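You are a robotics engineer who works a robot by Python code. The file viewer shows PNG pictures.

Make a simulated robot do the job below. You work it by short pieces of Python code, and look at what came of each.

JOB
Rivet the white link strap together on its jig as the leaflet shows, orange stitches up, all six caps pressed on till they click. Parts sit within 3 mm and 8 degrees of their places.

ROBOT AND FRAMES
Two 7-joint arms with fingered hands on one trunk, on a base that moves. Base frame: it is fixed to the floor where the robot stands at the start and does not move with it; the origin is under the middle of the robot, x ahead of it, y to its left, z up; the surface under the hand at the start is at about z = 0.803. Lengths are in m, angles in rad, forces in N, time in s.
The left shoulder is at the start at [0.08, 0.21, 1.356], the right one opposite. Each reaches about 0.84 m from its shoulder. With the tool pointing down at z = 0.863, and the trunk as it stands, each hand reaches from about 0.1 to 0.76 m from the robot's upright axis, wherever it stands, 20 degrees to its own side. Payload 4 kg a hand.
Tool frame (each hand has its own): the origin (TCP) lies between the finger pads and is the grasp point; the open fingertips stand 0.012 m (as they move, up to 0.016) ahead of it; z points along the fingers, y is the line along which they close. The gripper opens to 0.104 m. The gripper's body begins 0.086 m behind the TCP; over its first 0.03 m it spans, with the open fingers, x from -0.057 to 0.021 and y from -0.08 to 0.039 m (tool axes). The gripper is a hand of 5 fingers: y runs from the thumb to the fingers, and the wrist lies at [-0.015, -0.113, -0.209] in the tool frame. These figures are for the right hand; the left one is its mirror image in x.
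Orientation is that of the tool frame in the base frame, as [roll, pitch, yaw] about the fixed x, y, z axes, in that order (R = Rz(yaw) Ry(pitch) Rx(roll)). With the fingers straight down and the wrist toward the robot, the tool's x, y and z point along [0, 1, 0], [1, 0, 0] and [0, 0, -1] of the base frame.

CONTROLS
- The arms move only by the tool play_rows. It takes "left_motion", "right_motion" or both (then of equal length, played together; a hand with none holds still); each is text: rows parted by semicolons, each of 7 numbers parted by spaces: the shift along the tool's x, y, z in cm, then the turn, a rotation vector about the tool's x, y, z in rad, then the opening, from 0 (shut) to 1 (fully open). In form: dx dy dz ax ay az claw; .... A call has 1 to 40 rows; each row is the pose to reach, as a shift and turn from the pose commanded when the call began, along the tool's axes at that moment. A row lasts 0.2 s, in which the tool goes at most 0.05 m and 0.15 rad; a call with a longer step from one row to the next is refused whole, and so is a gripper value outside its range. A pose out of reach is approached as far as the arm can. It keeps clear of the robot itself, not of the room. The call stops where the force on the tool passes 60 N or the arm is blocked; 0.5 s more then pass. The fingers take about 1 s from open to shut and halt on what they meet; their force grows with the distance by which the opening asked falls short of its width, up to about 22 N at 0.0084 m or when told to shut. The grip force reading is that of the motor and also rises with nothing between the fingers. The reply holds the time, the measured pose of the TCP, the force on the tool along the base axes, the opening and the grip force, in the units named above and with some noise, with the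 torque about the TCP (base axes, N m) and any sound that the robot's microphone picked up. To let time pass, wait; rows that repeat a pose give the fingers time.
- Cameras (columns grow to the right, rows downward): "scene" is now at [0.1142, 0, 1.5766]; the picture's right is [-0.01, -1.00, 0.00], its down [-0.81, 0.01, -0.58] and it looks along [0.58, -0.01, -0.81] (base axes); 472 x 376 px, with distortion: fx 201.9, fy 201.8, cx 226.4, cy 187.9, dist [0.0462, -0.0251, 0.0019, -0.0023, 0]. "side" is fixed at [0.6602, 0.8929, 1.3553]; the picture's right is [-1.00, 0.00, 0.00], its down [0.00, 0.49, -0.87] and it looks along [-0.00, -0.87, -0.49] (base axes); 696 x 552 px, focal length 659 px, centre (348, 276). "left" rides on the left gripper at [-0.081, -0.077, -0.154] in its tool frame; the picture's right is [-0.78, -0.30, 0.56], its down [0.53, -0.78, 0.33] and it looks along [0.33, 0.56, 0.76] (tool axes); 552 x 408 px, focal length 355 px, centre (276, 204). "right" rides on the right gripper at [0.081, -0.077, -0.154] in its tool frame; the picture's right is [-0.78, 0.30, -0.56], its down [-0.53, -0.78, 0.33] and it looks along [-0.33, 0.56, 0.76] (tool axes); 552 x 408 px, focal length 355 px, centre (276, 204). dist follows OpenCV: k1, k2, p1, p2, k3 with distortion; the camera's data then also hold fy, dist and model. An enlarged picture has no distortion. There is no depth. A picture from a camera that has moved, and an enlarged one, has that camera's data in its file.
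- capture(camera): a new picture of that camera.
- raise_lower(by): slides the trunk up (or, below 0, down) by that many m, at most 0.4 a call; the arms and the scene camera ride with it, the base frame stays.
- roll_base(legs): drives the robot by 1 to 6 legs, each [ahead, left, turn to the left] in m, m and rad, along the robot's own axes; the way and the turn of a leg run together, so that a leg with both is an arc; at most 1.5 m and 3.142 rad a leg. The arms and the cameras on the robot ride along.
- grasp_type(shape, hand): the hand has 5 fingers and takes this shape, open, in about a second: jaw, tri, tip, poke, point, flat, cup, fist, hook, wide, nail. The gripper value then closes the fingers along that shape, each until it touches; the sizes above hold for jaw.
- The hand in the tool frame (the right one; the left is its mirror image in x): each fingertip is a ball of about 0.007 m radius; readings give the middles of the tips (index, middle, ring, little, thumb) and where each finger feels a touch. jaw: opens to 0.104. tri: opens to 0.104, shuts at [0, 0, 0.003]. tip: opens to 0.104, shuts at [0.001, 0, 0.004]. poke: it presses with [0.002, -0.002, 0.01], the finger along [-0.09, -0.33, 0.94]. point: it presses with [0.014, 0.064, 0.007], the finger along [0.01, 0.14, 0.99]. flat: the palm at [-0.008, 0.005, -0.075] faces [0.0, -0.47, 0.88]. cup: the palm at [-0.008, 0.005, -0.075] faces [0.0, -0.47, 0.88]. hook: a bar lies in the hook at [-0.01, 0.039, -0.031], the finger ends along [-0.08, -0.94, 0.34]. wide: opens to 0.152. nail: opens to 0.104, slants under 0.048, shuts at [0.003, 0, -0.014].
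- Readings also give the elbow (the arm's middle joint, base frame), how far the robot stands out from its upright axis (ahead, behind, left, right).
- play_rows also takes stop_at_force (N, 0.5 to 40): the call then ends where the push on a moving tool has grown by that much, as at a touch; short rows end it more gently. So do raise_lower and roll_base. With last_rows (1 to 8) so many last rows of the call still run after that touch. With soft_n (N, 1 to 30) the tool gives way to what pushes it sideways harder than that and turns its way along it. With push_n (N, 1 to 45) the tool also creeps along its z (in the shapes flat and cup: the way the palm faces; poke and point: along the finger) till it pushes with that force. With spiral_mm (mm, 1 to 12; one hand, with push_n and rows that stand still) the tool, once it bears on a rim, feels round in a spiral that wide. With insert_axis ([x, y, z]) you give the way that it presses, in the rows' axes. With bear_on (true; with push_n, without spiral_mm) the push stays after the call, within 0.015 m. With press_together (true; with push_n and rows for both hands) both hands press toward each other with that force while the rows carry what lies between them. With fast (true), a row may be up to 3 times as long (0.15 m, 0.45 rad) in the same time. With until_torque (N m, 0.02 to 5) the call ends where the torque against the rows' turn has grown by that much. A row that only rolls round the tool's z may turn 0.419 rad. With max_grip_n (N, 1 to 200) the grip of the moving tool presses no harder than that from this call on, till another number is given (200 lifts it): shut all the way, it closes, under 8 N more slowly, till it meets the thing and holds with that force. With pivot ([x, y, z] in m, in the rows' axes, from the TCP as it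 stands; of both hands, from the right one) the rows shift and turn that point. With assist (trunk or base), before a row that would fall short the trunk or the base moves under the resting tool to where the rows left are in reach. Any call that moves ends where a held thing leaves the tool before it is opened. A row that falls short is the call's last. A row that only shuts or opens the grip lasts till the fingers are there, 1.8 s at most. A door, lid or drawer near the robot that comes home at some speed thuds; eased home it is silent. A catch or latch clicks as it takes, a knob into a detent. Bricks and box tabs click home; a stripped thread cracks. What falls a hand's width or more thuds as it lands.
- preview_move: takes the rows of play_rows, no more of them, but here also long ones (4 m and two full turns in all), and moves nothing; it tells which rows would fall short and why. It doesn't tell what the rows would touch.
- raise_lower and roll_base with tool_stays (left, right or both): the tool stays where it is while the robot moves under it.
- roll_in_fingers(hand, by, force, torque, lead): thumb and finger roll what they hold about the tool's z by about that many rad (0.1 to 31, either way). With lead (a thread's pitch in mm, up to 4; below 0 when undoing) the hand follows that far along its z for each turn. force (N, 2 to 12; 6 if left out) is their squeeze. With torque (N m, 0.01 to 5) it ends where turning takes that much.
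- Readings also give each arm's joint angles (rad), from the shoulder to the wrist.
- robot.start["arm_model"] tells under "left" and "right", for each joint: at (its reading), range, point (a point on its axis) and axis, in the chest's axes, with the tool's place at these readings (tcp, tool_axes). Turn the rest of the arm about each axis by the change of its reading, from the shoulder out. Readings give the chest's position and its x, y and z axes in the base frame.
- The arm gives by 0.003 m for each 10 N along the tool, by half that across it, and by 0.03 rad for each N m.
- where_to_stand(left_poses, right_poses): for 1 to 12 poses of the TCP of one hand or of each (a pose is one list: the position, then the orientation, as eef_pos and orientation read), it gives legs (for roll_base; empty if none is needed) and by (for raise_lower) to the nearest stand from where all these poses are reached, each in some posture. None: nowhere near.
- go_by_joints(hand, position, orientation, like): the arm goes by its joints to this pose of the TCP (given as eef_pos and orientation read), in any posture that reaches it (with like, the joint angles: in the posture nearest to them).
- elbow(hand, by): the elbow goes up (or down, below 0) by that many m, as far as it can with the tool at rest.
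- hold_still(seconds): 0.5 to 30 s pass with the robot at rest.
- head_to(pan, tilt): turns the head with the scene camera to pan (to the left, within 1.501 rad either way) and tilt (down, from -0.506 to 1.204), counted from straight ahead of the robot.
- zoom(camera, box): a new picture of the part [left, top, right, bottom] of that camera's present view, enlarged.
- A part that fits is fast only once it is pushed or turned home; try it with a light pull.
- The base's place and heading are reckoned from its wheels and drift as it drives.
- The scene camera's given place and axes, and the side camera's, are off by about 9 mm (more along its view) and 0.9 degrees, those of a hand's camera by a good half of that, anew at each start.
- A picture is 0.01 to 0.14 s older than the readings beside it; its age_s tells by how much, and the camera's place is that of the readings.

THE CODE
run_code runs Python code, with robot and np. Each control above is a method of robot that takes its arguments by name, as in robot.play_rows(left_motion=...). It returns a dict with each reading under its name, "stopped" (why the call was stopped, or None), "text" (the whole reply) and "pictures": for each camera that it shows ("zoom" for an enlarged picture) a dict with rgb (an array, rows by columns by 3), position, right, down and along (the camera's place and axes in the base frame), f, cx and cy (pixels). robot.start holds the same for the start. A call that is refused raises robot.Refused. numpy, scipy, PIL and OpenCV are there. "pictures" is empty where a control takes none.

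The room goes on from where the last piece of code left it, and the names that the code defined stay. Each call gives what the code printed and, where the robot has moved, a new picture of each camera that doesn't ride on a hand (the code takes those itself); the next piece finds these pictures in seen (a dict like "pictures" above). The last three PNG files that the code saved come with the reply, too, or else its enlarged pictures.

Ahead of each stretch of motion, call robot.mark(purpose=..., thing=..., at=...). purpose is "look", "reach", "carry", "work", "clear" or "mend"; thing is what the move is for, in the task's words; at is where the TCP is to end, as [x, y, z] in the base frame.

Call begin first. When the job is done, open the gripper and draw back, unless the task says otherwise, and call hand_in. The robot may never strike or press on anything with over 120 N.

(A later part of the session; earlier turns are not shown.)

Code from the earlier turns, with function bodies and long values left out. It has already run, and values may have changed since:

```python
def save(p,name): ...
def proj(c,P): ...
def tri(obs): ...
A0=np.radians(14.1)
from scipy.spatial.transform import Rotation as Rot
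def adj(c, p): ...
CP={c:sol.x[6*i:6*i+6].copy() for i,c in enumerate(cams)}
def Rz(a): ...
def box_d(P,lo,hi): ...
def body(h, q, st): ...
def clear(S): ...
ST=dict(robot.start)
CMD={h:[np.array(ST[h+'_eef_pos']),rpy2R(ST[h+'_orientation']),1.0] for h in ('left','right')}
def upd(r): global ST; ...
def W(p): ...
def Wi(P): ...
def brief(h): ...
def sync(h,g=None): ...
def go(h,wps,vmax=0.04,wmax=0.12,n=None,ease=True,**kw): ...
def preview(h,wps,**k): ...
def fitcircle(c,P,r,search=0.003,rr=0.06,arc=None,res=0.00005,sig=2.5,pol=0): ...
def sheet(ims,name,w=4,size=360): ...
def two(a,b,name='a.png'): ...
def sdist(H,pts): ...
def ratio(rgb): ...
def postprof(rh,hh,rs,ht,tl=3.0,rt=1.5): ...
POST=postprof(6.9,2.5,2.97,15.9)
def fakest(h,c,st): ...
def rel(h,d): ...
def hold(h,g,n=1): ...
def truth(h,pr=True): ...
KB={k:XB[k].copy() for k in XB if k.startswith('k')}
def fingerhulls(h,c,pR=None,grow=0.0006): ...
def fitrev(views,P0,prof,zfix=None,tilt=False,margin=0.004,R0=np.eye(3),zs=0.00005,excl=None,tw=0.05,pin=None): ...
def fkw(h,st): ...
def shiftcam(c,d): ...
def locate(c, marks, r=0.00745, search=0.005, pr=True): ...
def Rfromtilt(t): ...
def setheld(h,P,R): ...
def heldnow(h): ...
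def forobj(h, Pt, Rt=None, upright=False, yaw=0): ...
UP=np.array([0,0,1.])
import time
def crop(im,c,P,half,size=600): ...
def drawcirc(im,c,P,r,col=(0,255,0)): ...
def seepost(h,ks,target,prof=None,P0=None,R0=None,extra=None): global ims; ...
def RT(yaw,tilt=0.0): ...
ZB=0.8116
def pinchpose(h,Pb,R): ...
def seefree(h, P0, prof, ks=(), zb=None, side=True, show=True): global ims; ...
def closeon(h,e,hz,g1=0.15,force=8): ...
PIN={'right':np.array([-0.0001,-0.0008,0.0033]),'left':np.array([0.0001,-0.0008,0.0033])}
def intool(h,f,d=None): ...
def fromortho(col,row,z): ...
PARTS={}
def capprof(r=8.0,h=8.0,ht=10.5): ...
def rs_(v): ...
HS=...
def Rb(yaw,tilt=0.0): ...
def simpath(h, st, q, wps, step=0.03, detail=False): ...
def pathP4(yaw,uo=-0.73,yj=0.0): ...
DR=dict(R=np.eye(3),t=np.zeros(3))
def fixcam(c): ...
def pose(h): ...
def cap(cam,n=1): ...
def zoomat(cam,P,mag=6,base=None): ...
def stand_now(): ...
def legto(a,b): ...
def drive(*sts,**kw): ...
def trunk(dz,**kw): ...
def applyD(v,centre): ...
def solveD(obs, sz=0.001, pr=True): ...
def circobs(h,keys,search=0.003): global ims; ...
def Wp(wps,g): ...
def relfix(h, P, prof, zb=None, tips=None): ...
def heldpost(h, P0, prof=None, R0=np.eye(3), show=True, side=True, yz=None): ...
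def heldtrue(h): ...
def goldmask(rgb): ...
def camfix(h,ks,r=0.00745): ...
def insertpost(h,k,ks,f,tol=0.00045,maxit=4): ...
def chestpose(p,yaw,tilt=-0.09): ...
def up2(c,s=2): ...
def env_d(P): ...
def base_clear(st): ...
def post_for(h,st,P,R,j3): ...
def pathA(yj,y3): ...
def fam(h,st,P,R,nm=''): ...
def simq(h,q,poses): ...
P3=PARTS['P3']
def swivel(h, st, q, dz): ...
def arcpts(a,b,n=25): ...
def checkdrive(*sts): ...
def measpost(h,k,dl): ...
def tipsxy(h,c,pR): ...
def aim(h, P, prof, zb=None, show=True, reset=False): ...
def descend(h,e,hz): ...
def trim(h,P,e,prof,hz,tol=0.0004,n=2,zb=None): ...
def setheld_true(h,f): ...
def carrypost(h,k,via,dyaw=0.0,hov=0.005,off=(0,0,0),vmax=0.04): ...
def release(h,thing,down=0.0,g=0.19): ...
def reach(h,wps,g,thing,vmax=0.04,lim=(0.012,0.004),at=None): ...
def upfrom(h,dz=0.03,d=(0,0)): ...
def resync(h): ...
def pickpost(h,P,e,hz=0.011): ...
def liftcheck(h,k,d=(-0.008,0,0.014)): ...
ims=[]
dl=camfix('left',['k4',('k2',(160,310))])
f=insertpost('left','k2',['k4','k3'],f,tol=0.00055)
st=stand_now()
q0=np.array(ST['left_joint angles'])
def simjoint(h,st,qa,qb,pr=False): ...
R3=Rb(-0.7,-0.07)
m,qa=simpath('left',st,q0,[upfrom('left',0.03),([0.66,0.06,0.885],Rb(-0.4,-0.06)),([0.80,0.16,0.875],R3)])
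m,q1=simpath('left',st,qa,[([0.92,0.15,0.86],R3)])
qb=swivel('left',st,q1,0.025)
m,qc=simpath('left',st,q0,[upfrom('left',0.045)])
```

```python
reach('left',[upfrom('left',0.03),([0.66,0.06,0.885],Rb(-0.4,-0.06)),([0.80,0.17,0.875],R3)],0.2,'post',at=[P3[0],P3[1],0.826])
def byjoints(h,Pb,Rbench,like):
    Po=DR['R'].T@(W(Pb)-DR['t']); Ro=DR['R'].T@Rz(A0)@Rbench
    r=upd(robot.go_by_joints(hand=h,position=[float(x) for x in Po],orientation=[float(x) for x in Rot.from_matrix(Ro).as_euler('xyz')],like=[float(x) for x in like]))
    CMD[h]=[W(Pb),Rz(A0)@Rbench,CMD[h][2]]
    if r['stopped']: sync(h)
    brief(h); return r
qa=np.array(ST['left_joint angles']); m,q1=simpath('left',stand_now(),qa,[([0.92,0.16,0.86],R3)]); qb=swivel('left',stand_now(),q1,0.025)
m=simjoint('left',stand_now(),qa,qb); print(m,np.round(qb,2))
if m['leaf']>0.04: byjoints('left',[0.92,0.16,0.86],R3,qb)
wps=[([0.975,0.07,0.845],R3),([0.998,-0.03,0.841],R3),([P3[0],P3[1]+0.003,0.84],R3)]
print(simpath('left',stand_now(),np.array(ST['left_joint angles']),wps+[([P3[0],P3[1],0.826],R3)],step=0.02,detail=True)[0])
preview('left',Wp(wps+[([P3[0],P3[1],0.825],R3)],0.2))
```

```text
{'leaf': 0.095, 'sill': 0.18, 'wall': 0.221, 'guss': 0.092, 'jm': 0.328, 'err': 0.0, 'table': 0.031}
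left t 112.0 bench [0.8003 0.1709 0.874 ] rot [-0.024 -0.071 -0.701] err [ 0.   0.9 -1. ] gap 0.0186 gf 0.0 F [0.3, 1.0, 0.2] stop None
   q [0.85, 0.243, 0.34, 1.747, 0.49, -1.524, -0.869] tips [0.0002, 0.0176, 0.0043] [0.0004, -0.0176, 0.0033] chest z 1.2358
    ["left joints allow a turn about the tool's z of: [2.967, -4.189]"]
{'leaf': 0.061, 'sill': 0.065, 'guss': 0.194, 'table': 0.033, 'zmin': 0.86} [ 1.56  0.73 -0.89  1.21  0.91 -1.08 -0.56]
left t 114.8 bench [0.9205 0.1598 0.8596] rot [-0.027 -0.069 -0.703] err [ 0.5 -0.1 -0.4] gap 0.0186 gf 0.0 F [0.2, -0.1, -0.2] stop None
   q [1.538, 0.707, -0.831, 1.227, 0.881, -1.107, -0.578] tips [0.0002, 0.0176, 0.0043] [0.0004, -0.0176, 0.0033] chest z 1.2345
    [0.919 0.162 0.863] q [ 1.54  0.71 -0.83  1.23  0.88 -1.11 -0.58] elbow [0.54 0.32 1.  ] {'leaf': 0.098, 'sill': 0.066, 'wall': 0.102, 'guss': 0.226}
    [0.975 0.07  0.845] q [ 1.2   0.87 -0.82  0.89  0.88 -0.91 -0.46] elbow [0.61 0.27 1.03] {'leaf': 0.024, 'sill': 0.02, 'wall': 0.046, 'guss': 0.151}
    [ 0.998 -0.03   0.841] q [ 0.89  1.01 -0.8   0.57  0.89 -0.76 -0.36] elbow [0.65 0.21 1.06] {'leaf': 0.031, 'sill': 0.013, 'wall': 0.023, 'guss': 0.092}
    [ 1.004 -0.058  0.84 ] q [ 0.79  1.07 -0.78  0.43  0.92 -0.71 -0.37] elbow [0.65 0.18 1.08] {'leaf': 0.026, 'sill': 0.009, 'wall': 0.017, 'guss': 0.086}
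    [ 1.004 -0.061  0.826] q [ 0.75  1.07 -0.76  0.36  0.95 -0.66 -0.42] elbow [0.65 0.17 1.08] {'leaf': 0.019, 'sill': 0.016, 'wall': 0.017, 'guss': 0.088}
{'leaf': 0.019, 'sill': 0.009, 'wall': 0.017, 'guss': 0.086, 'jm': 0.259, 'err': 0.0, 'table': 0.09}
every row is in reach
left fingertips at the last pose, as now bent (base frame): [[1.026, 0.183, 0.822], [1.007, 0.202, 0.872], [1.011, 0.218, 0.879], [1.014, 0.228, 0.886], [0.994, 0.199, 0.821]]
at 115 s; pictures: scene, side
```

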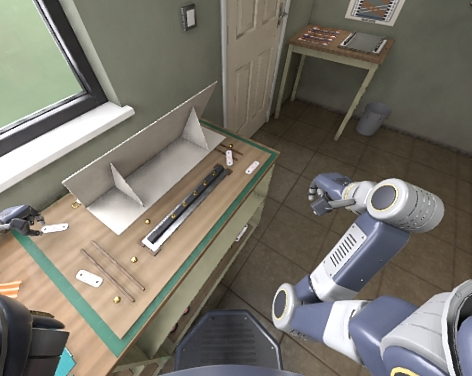

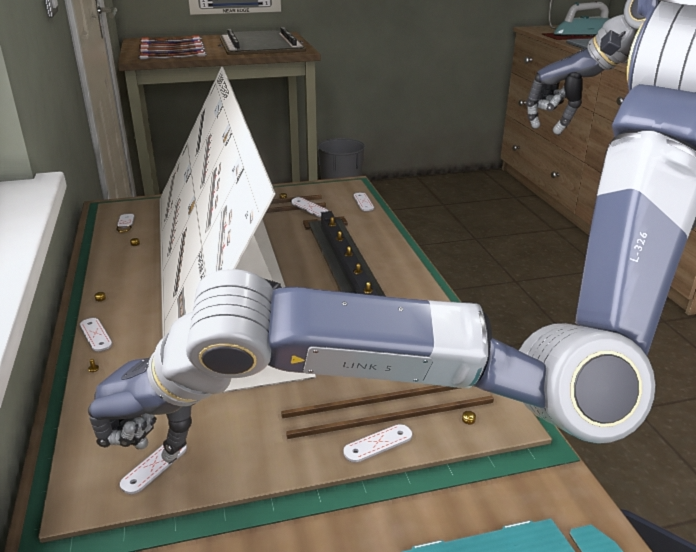

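```python
reach('left',[([0.978,0.07,0.845],R3),([0.997,-0.025,0.84],R3)],0.2,'post',vmax=0.025,at=[P3[0],P3[1],0.826])
PIN['left']=np.array([-0.0005,0.0007,0.0033])
P,e=aim('left',W(P3),POST,reset=True)
save(robot.zoom(camera='side',box=[0,170,330,432])['pictures']['zoom'],'b.png')
def around(P,half=40):
    c=adj(cap('scene'),CP['scene']); u,v=proj(c,P); u=float(np.clip(u,half*1.25,472-half*1.25)); v=float(np.clip(v,half,376-half))
    return robot.zoom(camera='scene',box=[u-half*1.25,v-half,u+half*1.25,v+half])['pictures']['zoom']
save(around(W([0.8,0.05,1.02]),55),'c.png')
```

```text
{'leaf': 0.023, 'sill': 0.014, 'wall': 0.024, 'guss': 0.093, 'jm': 0.33, 'err': 0.0, 'table': 0.09}
left t 117.6 bench [ 0.9955 -0.0249  0.8432] rot [-0.027 -0.069 -0.703] err [-1.5 -0.3  3.2] gap 0.0186 gf 0.0 F [-0.1, -0.2, 0.6] stop None
   q [0.927, 0.984, -0.787, 0.639, 0.867, -0.787, -0.354] tips [0.0002, 0.0176, 0.0043] [0.0004, -0.0176, 0.0033] chest z 1.2343
    ["left joints allow a turn about the tool's z of: [0.524, -1.396]"]
   thing [ 1.0034 -0.0579  0.8116] dz 1.1 thing - pinch [  7.99 -32.64 -27.26] tool x,y [-19.74  27.12] med 0.05
at 118 s; pictures: scene, side, a.png, b.png, c.png
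```

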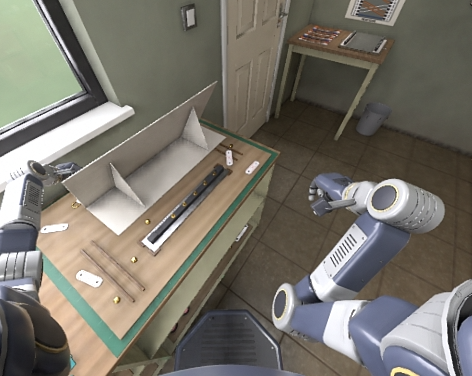

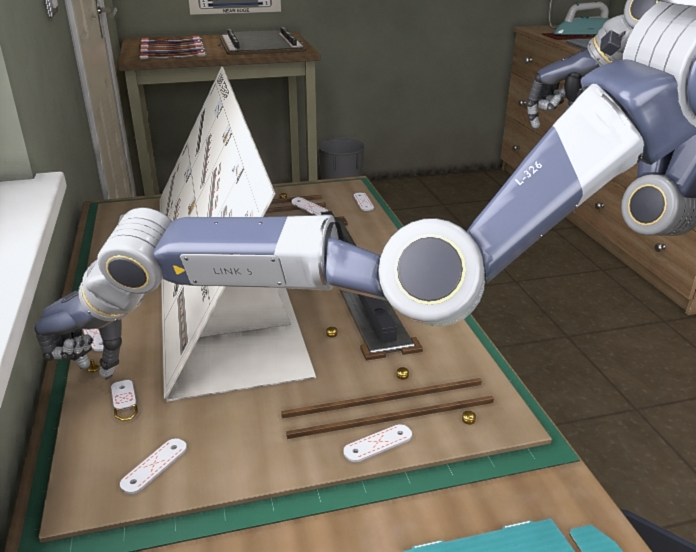

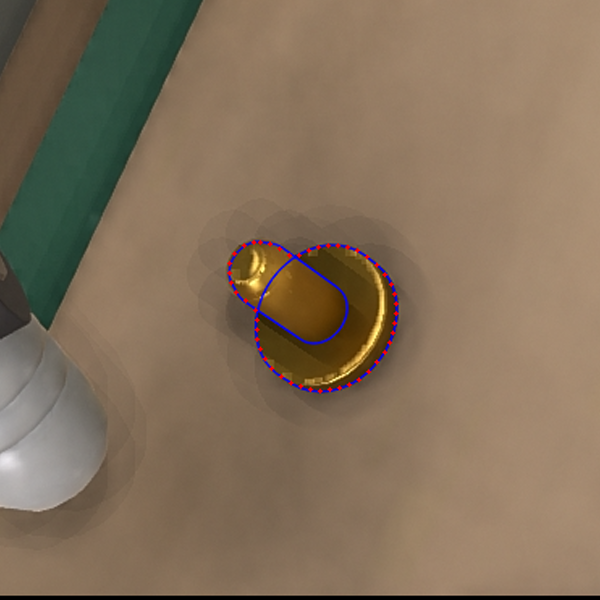

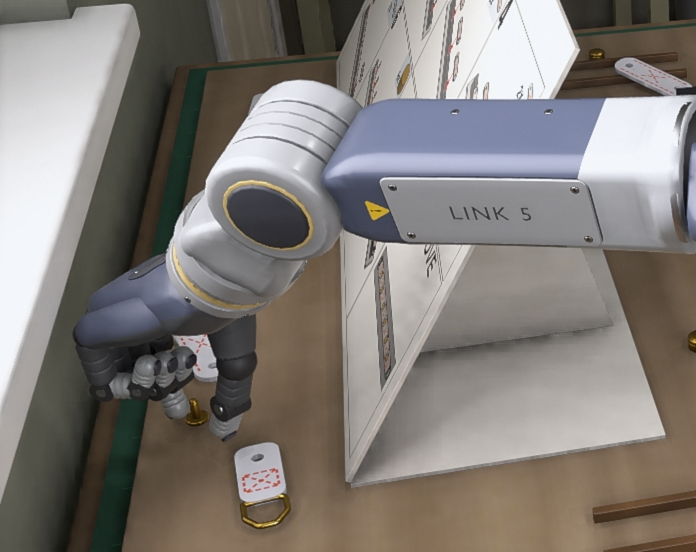

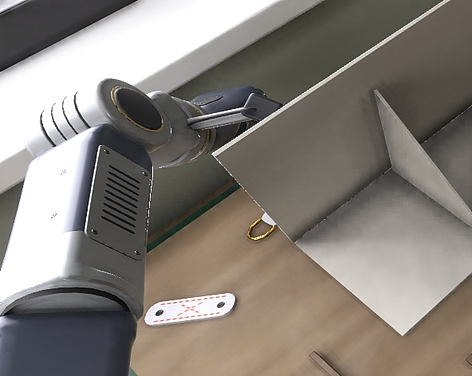

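```python
resync('left')
def descend(h,e,hz):
    p0=CMD[h][0]; far=np.linalg.norm(e[:2])>0.006
    go(h,[(p0+e*[1,1,0]+UP*(e[2]+hz)*(0.12 if far else 0.4),None,None),(p0+e+hz*UP,None,None)],vmax=0.01); time.sleep(0.3)
f=pickpost('left',P,e)
```

```text
left t 119.3 bench [ 1.0058 -0.0594  0.8258] rot [-0.029 -0.068 -0.703] err [ 3.  -1.5 -0. ] gap 0.0187 gf 0.1 F [-1.8, 0.4, 2.6] stop None
   q [0.768, 1.063, -0.733, 0.377, 0.932, -0.675, -0.435] tips [0.0002, 0.0176, 0.0043] [0.0006, -0.0181, 0.0041] chest z 1.2343
    ['left_touch: [-, -, -, -, [-0.0041, -0.0221, 0.0117]]', "left joints allow a turn about the tool's z of: [0.0, -1.047]"]
   thing [ 1.0032 -0.0572  0.8116] dz 0.2 thing - pinch [ -2.4    1.95 -10.84] tool x,y [-0.07 -3.08] med 0.09
   thing [ 1.0052 -0.0574  0.8116] dz 1.0 thing - pinch [  0.02  -0.07 -10.21] tool x,y [-0.05  0.06] med 0.09
left t 121.1 bench [ 1.0019 -0.0563  0.8255] rot [-0.026 -0.067 -0.701] err [ 1.  -0.7 -0.5] gap 0.0 gf 3.8 F [-0.6, 0.1, 4.1] stop None
   q [0.787, 1.045, -0.744, 0.421, 0.911, -0.689, -0.41] tips [-0.0013, 0.0059, 0.004] [0.0001, -0.0108, 0.0029] chest z 1.2342
    ['left_touch: [[-0.0006, 0.0005, 0.0053], -, -, -, [-0.0009, -0.0091, 0.008]]', "left joints allow a turn about the tool's z of: [0.175, -1.047]"]
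   shank in tool [ 0.19 -1.22  2.38] tilt [0.017 0.024] med 0.06
at 121 s; pictures: scene, side, a.png
```

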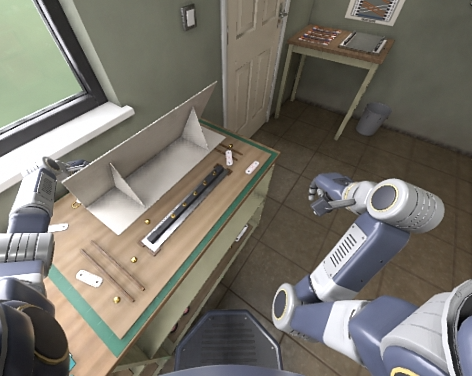

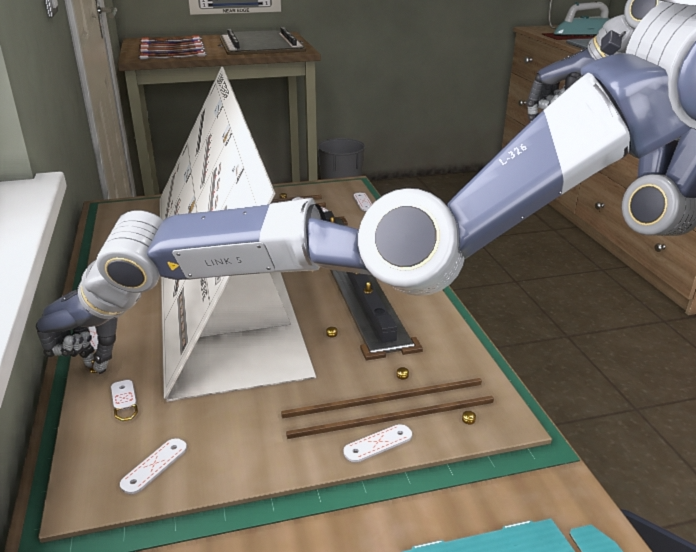

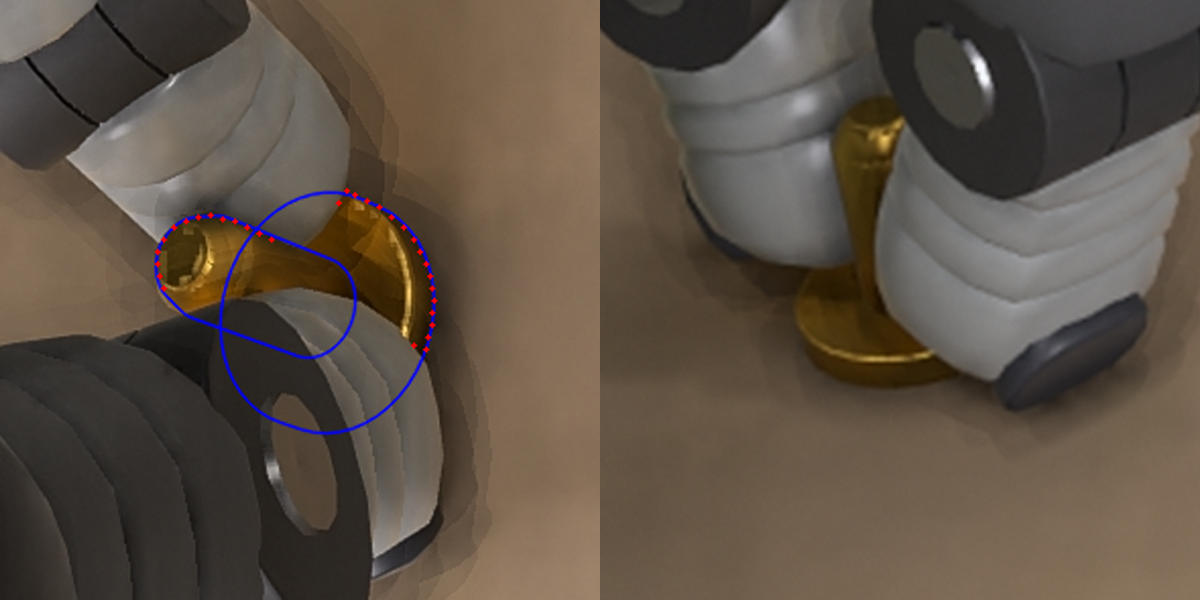

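```python
robot.mark(purpose='carry',thing='post',at=list(KB['k1']+0.012*UP))
go('left',[(rel('left',[0,0,0.006]),None,0),(rel('left',[-0.003,0.01,0.014]),None,0)],vmax=0.008)
Pn,Rn=heldtrue('left'); f=heldpost('left',Pn,R0=Rn); setheld_true('left',f)
```

```text
left t 122.4 bench [ 0.9996 -0.0458  0.8377] rot [-0.026 -0.069 -0.701] err [ 1.6  0.1 -2.3] gap 0.0 gf 3.5 F [-0.1, 0.5, -0.9] stop None
   q [0.846, 1.018, -0.759, 0.538, 0.871, -0.745, -0.36] tips [-0.001, 0.006, 0.0052] [-0.0002, -0.0103, 0.0024] chest z 1.2349
    ['left_touch: [[-0.0007, 0.0004, 0.0045], -, -, -, [0.0002, -0.0056, 0.0038]]', "left joints allow a turn about the tool's z of: [0.349, -1.222]"]
   shank in tool [ 0.36 -1.22  2.38] tilt [0.019 0.016] med 0.06
at 122 s; pictures: scene, side, a.png
```

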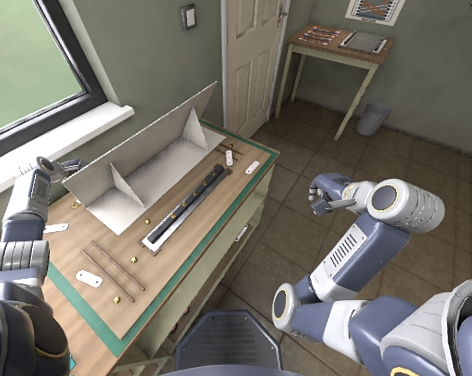

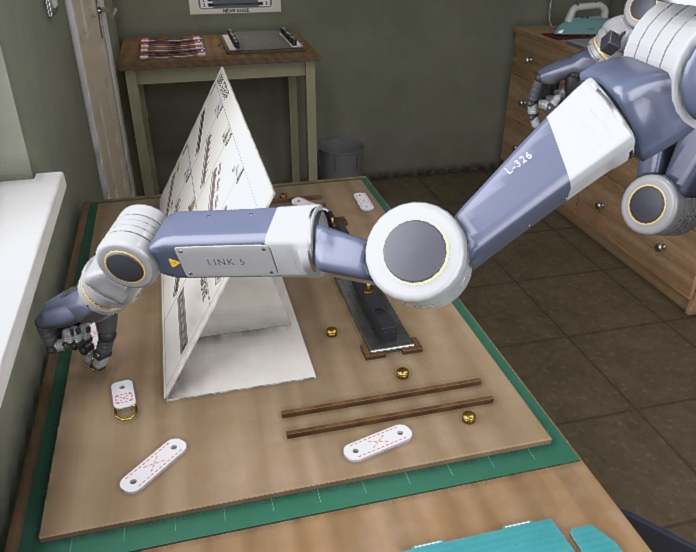

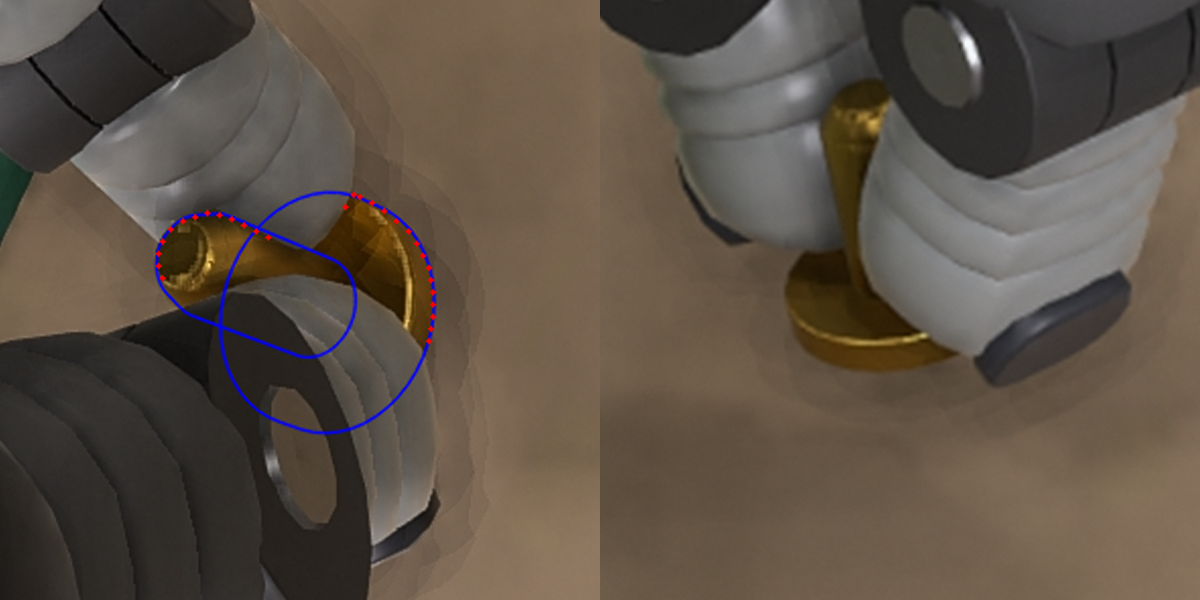

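```python
resync('left'); Rc=Rz(-A0)@CMD['left'][1]
go('left',Wp([([0.992,0.0,0.845],Rc),([0.978,0.075,0.85],Rc),([0.92,0.165,0.865],Rc)],0),vmax=0.035)
Rm_=Rb(-0.35,-0.07); m,qn=simpath('left',stand_now(),qa,[([0.74,0.14,0.885],Rm_)])
m=simjoint('left',stand_now(),np.array(ST['left_joint angles']),qn,True); print(m,np.round(qn,2))
assert m['leaf']>0.03 and m['zmin']>0.855 and not ST['stopped']
Pn,Rn=heldtrue('left'); f=heldpost('left',Pn,R0=Rn,side=False)
byjoints('left',[0.74,0.14,0.885],Rm_,qn)
Pn,Rn=heldtrue('left'); f=heldpost('left',Pn,R0=Rn,side=False); setheld_true('left',f); resync('left')
carrypost('left','k1',[],dyaw=0.15)
ims=[]; dl=camfix('left',['k3',('k1',(160,310))]); im2=[]; measpost('left','k2',dl)
f=seepost('left',['k3','k2',('k1',(160,310))],KB['k1']); intool('left',f); sheet(ims,'b.png',3,300)
```

```text
left t 124.6 bench [0.9212 0.1666 0.8653] rot [-0.027 -0.07  -0.701] err [0.8 1.8 0.3] gap 0.0 gf 3.0 F [0.1, -0.3, -0.5] stop None
   q [1.538, 0.709, -0.806, 1.23, 0.88, -1.127, -0.59] tips [-0.001, 0.006, 0.0052] [-0.0003, -0.0112, 0.003] chest z 1.235
    ['left_touch: [[0.0004, 0.0011, 0.0052], -, -, -, [0.0004, -0.005, 0.0045]]', "left joints allow a turn about the tool's z of: [1.222, -2.793]"]
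    [0.92  0.165 0.868] tilt 0.08
    [0.898 0.098 0.89 ] tilt 0.17
    [0.865 0.066 0.9  ] tilt 0.22
    [0.827 0.066 0.899] tilt 0.22
    [0.785 0.092 0.89 ] tilt 0.16
    [0.74  0.14  0.885] tilt 0.07
{'leaf': 0.007, 'sill': 0.064, 'guss': 0.15, 'table': 0.031, 'zmin': 0.868} [ 0.67 -0.06  0.24  2.07  0.22 -1.34 -0.29]
Traceback (most recent call last):
  File "code90", line 6, in <module>
    assert m['leaf']>0.03 and m['zmin']>0.855 and not ST['stopped']
           ^^^^^^^^^^^^^^^^^^^^^^^^^^^^^^^^^^^^^^^^^^^^^^^^^^^^^^^^
AssertionError
at 125 s; pictures: scene, side
```

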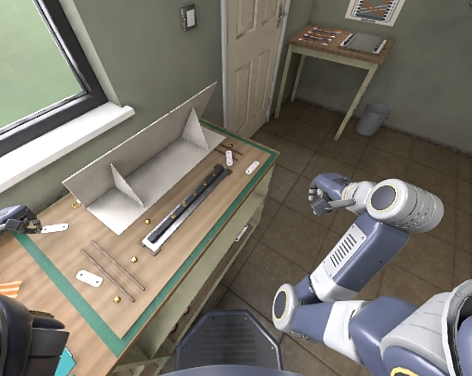

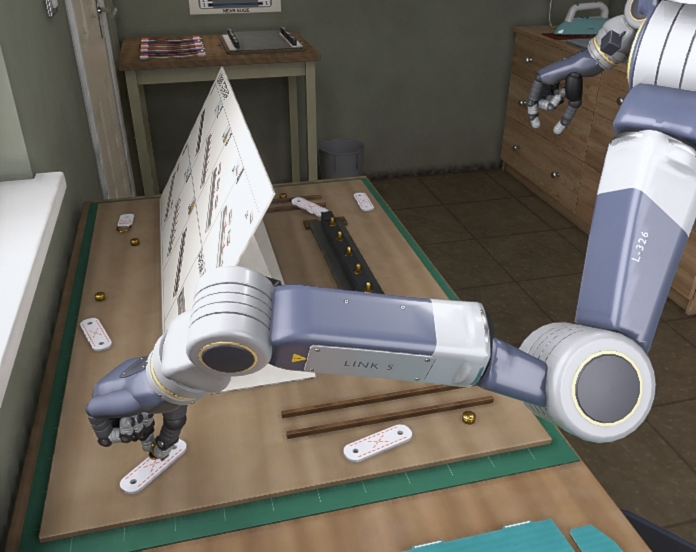

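```python
m=simjoint('left',stand_now(),np.array(ST['left_joint angles']),qa); print(m)
assert m['leaf']>0.04
Pn,Rn=heldtrue('left'); f=heldpost('left',Pn,R0=Rn,side=False)
byjoints('left',[0.80,0.17,0.875],R3,qa)
Pn,Rn=heldtrue('left'); f=heldpost('left',Pn,R0=Rn,side=False); setheld_true('left',f); resync('left')
carrypost('left','k1',[([0.68,0.08,0.882],None)],dyaw=0.5)
ims=[]; dl=camfix('left',['k3',('k1',(160,310))]); im2=[]; measpost('left','k2',dl)
f=seepost('left',['k3','k2',('k1',(160,310))],KB['k1']); intool('left',f); sheet(ims,'b.png',3,300)
```

```text
{'leaf': 0.066, 'sill': 0.064, 'guss': 0.202, 'table': 0.032, 'zmin': 0.868}
   shank in tool [ 0.37 -1.54  2.55] tilt [0.188 0.01 ] med 0.17
left t 127.2 bench [0.7999 0.1704 0.8755] rot [-0.024 -0.068 -0.705] err [-0.2  0.3  0.5] gap 0.0 gf 2.9 F [-0.4, -0.5, 1.7] stop None
   q [0.862, 0.246, 0.325, 1.747, 0.49, -1.531, -0.864] tips [-0.001, 0.006, 0.0052] [0.0004, -0.01, 0.0029] chest z 1.2346
    ['left_touch: [[-0.0009, 0.0024, 0.0052], -, -, -, [0.0005, -0.005, 0.0039]]']
   shank in tool [ 0.65 -1.    2.4 ] tilt [0.048 0.007] med 0.05
{'leaf': 0.092, 'sill': 0.181, 'wall': 0.222, 'guss': 0.101, 'jm': 0.353, 'err': 0.0, 'table': 0.032}
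left t 130.7 bench [ 0.6086 -0.0655  0.8584] rot [ 0.026 -0.104 -0.198] err [ 1.3 -2.9 -0.1] gap 0.0 gf 2.8 F [1.4, 0.2, -0.6] stop None
   q [0.248, -0.038, -0.534, 1.95, -0.66, -1.506, 0.915] tips [-0.0021, 0.0049, 0.0055] [-0.0015, -0.0105, 0.0028] chest z 1.2348
    ['left_touch: [[-0.0008, 0.001, 0.0046], -, -, -, [-0.0008, -0.0055, 0.0043]]', "left joints allow a turn about the tool's z of: [4.712, -0.698]"]
   shift [ 2.2   0.49 -0.03] res [0.02, 0.02]
k2 [-0.3   0.05 -2.6 ] rim [-0.07  0.1   0.  ]
   shift [2.13 0.5  0.04] res [0.01, 0.03, 0.02]
   part - target [ 0.2  -3.03  4.91] tilt [-0.063 -0.065] med 0.11
   shank point 10.5 mm up, in the tool frame [-0.72 -2.35  2.7 ]
at 131 s; pictures: scene, side, a.png, b.png
```

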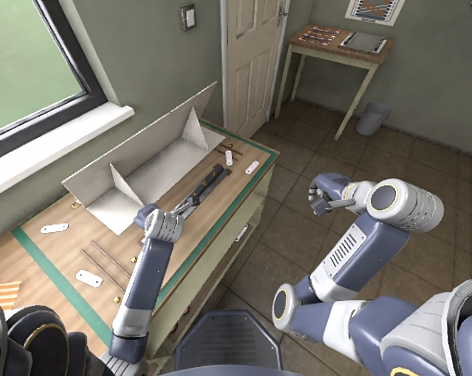

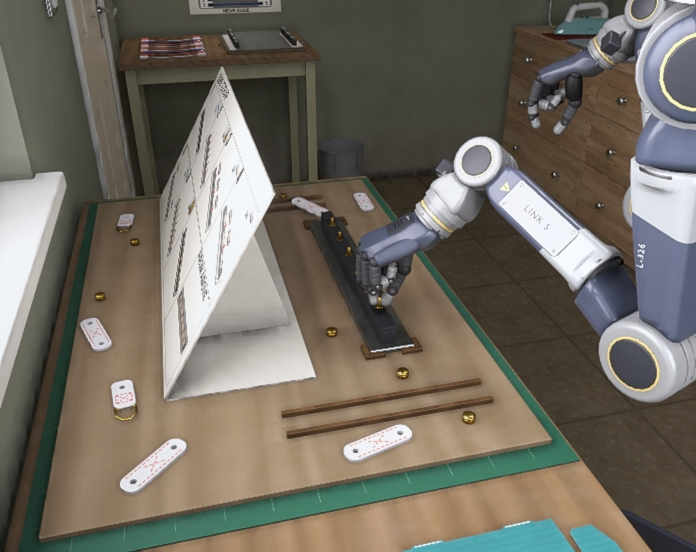

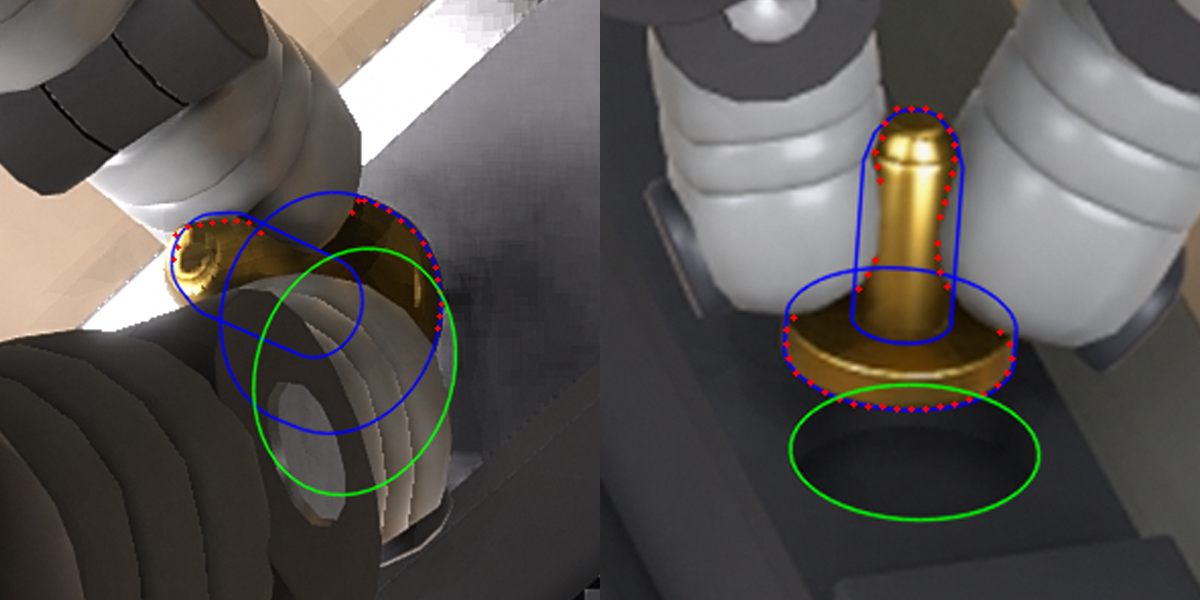

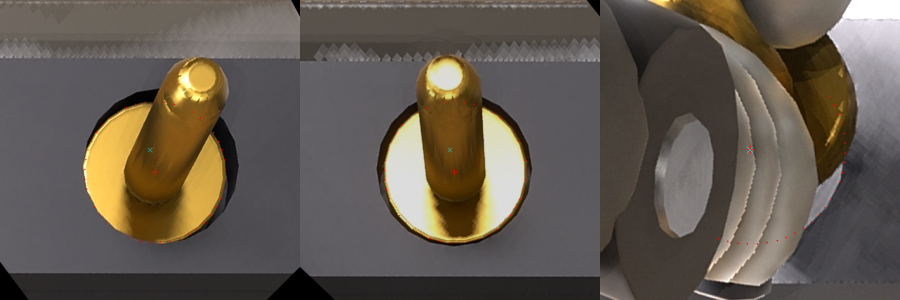

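```python
f['R']=Rfromtilt([-0.06,-0.035])
f=insertpost('left','k1',['k3','k2'],f,tol=0.00055)
```

```text
left t 131.5 bench [ 0.6093 -0.0604  0.8548] rot [-0.011 -0.044 -0.2  ] err [ 1.  -1.4  0.5] gap 0.0 gf 2.8 F [0.9, 0.1, -0.2] stop None
   q [0.283, -0.058, -0.496, 1.974, -0.571, -1.48, 0.874] tips [-0.0021, 0.0049, 0.0055] [-0.0015, -0.0105, 0.0028] chest z 1.2348
    ['left_touch: [[-0.0002, 0.0009, 0.0038], -, -, -, [0.0004, -0.0044, 0.004]]', "left joints allow a turn about the tool's z of: [4.712, -0.698]"]
   shift [2.1  1.   0.81] res [0.06, 0.07]
   part - target [0.08 1.19 0.69] tilt [-0.002 -0.01 ] med 0.12
   shank point 10.5 mm up, in the tool frame [-1.   -2.73  1.98]
left t 132.4 bench [ 0.6098 -0.0616  0.8547] rot [-0.012 -0.044 -0.2  ] err [ 1.6 -1.3  0.9] gap 0.0 gf 3.0 F [-0.6, 0.3, -0.2] stop None
   q [0.281, -0.054, -0.497, 1.97, -0.571, -1.48, 0.878] tips [-0.0021, 0.0049, 0.0055] [-0.0015, -0.0105, 0.0028] chest z 1.2348
    ['left_touch: [[-0.0008, 0.0009, 0.0047], -, -, -, [-0.0004, -0.0051, 0.0037]]', "left joints allow a turn about the tool's z of: [4.712, -0.698]"]
   shift [ 1.09 -0.1  -0.27] res [0.01, 0.01]
   part - target [-0.25 -0.11  0.24] tilt [-0.012 -0.002] med 0.13
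   shank point 10.5 mm up, in the tool frame [-0.56 -2.53  2.38]
left t 133.0 bench [ 0.6105 -0.0616  0.8526] rot [-0.015 -0.046 -0.201] err [ 2.  -1.2  1.1] gap 0.0 gf 2.5 F [-0.7, -0.4, 1.4] stop None
   q [0.283, -0.059, -0.496, 1.967, -0.571, -1.471, 0.878] tips [-0.0021, 0.0049, 0.0055] [-0.0015, -0.0105, 0.0028] chest z 1.2349
    ['left_touch: [[-0.001, 0.0006, 0.0043], -, -, -, [0.0014, -0.0081, 0.0065]]', "left joints allow a turn about the tool's z of: [4.712, -0.698]"]
   shift [ 0.42  0.35 -0.15] res [0.03, 0.03]
   part - target [-0.22 -0.18 -0.65] tilt [-0.005  0.008] med 0.14
at 133 s; pictures: scene, side, a.png
```

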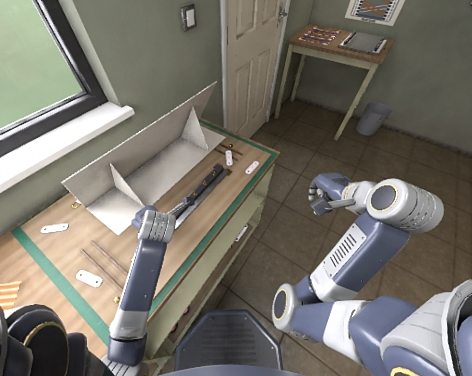

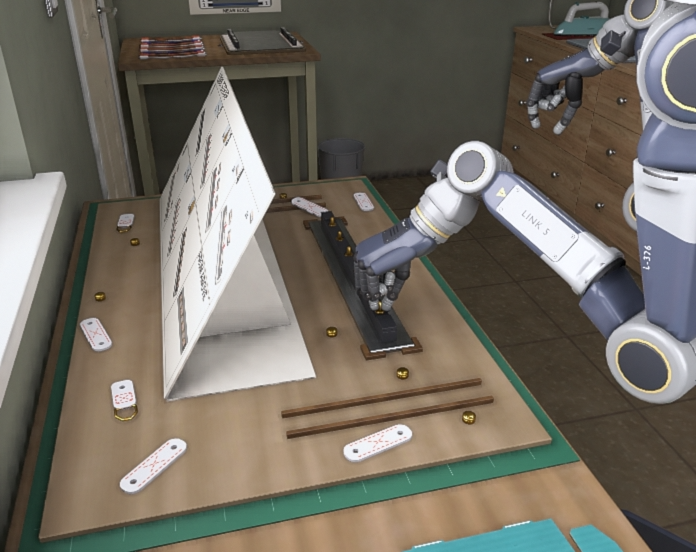

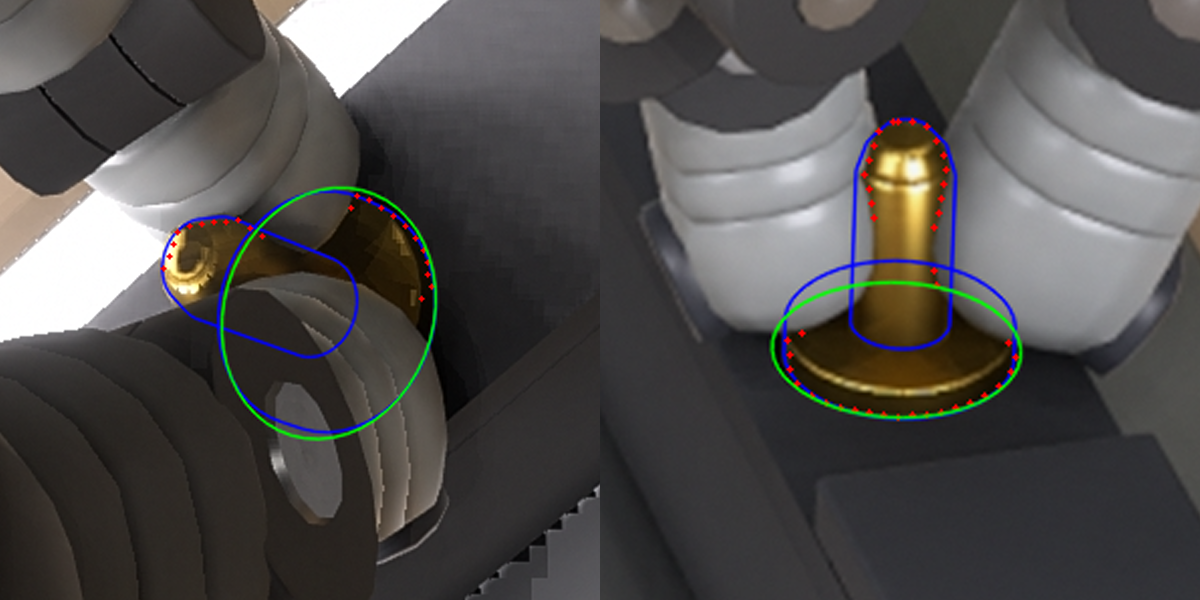

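```python
release('left','post'); resync('left')
def linkpose(k):
    a,b=PARTS[k]; c=(a+b)/2; d=a-b; yaw=np.arctan2(-d[0],d[1]); yaw=(yaw+np.pi/2)%np.pi-np.pi/2; return c,yaw
c1,y1=linkpose('L1'); print(c1,y1,linkpose('L2'),linkpose('L3'),linkpose('L5'))
reach('left',[upfrom('left',0.03),([0.68,0.08,0.89],Rb(-0.4)),([0.80,0.155,0.885],Rb(y1)),([c1[0]-0.01,c1[1]+0.01,0.875],Rb(y1))],0.6,'link',at=[c1[0],c1[1],0.816])
upd(robot.grasp_type(shape='nail',hand='left')); CMD['left'][2]=1.0; brief('left'); print(ST['left_fingertips'])
two(cap('left'),zoomat('side',W([c1[0],c1[1],0.87]),3.5))
save(zoomat('side',KB['k2'],6),'b.png')
```

```text
[0.92575671 0.13856753 0.8166    ] -0.8095040908650354 (array([0.67743468, 0.16702568, 0.8166    ]), np.float64(-1.3136295969654581)) (array([ 1.00638646, -0.14098866,  0.8166    ]), np.float64(0.33223832376097007)) (array([ 0.50808426, -0.50179424,  0.8166    ]), np.float64(-0.031793781858883374))
{'leaf': 0.08, 'sill': 0.063, 'wall': 0.102, 'guss': 0.097, 'jm': 0.355, 'err': 0.0, 'table': 0.031}
left t 138.7 bench [0.9135 0.1499 0.8759] rot [ 0.     0.003 -0.806] err [-2.5  0.8  0.9] gap 0.0626 gf 0.1 F [-0.6, -0.9, 0.6] stop None
   q [0.918, 0.654, 0.188, 1.203, 0.401, -1.457, -0.92] tips [-0.0005, 0.0383, 0.0035] [-0.0003, -0.0384, 0.0035] chest z 1.2343
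    ["left joints allow a turn about the tool's z of: [1.222, -2.793]"]
left t 139.6 bench [0.9135 0.1499 0.8761] rot [ 0.     0.003 -0.806] err [-2.5  0.8  1.1] gap 0.0925 gf 0.1 F [-0.1, -0.5, -0.3] stop None
   q [0.918, 0.654, 0.188, 1.203, 0.401, -1.457, -0.92] tips [-0.0004, 0.0582, 0.0019] [0.0006, -0.0589, 0.0015] chest z 1.2343
[[-0.0004, 0.0582, 0.0019], [0.0091, -0.0044, -0.047], [0.0245, -0.0063, -0.0555], [0.0358, -0.0086, -0.0623], [0.0006, -0.0589, 0.0015]]
at 141 s; pictures: scene, side, a.png, b.png
```

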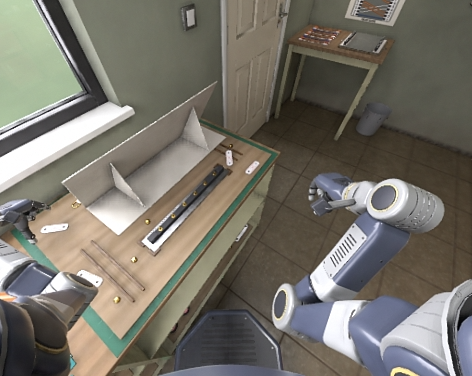

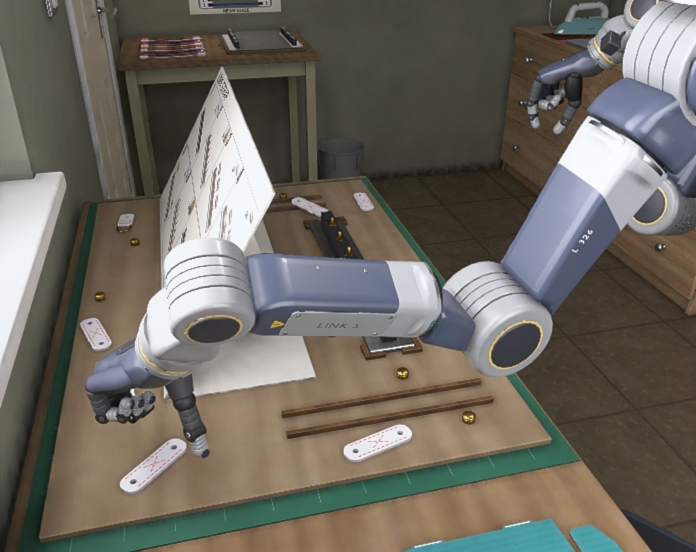

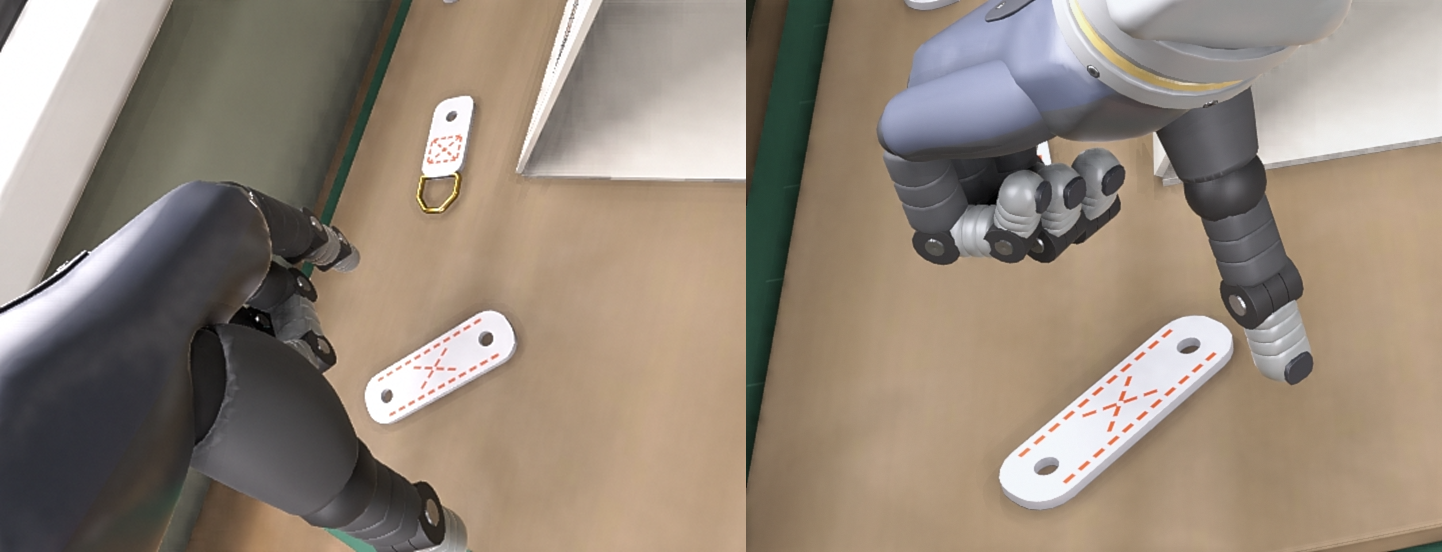

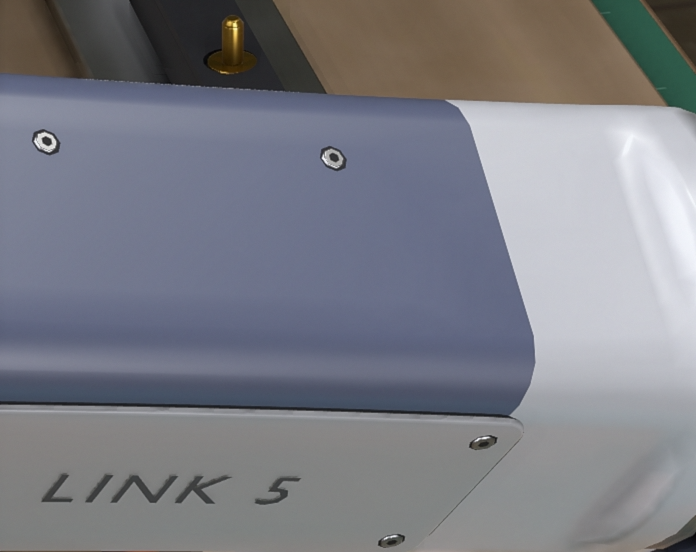

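```python
ZL=ZB+0.005
def holes(h,Ps,z=None,search=0.005,dz=None,d=None,arcs=None):
    # hole centres seen by a hand camera, on the plane z
    global ims; ims=[]; c0=cap(h); out=[]; rays=[]
    sh=np.zeros(3) if d is None else d
    for i,P in enumerate(Ps):
        P=np.array(P,float)
        if z is not None: P[2]=z
        c=shiftcam(adj(zoomat(h,P-sh,base=c0),CP[h]),sh); f=fitcircle(c,P,0.00365,search=search,rr=0.05,pol=1,arc=None if arcs is None else arcs[i]); out.append(f['P']); ims.append(f['im']); rays.append((c,f['px'],f['s'],f['r']))
    return out,rays
Hs,rays=holes('left',[W(p) for p in PARTS['L1']],ZL); print([np.round(Wi(p),4) for p in Hs],np.linalg.norm(Hs[0]-Hs[1]),[(round(r[2],2),round(r[3]*1000,2)) for r in rays]); im2=list(ims)
for P,r_ in zip(PARTS['L1'],rays):
    b=adj(zoomat('side',W(P),12),CP['side']); f=fitcircle(b,W(P),0.00365,search=0.002,pol=1); im2.append(f['im']); Q,res=tri([(b,*f['px']),(r_[0],*r_[1])]); print(np.round(Wi(Q),4),res)
sheet(im2,'b.png',4,250)
def cyaw(Hs):
    a,b=Wi(Hs[0]),Wi(Hs[1]); d=a-b; yaw=np.arctan2(-d[0],d[1]); return (a+b)/2,(yaw+np.pi/2)%np.pi-np.pi/2
c,y=cyaw(Hs); print(c,y); resync('left')
go('left',[(W([c[0],c[1],0.85]),RT(y),0.37),(W([c[0],c[1],0.826]),RT(y),0.37)],vmax=0.015); print(ST['left_fingertips']); time.sleep(0.3)
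two(zoomat('left',W(c),2.2),zoomat('side',W(c),6))
```

```text
[array([0.9464, 0.16  , 0.8166]), array([0.9031, 0.1187, 0.8166])] 0.05983804577997761 [(0.28, np.float64(3.67)), (0.27, np.float64(3.67))]
[0.9469 0.1598 0.8168] [0.0005 0.0005]
[0.9036 0.1185 0.8167] [0.0005 0.0005]
[0.92471921 0.13938003 0.8166    ] -0.809489849245207
left t 147.7 bench [0.9244 0.1397 0.8232] rot [ 0.     0.003 -0.806] err [-0.4  0.2 -2.8] gap 0.0399 gf 3.7 F [0.6, -0.8, -0.2] stop None
   q [0.906, 0.642, 0.192, 1.047, 0.412, -1.3, -0.979] tips [-0.0031, 0.0255, -0.0134] [-0.0009, -0.0286, -0.0131] chest z 1.2343
    ["left joints allow a turn about the tool's z of: [0.873, -2.618]"]
[[-0.0031, 0.0255, -0.0134], [0.01, -0.004, -0.0488], [0.0248, -0.0074, -0.0562], [0.0374, -0.0078, -0.0632], [-0.0009, -0.0286, -0.0131]]
at 148 s; pictures: scene, side, b.png, a.png
```

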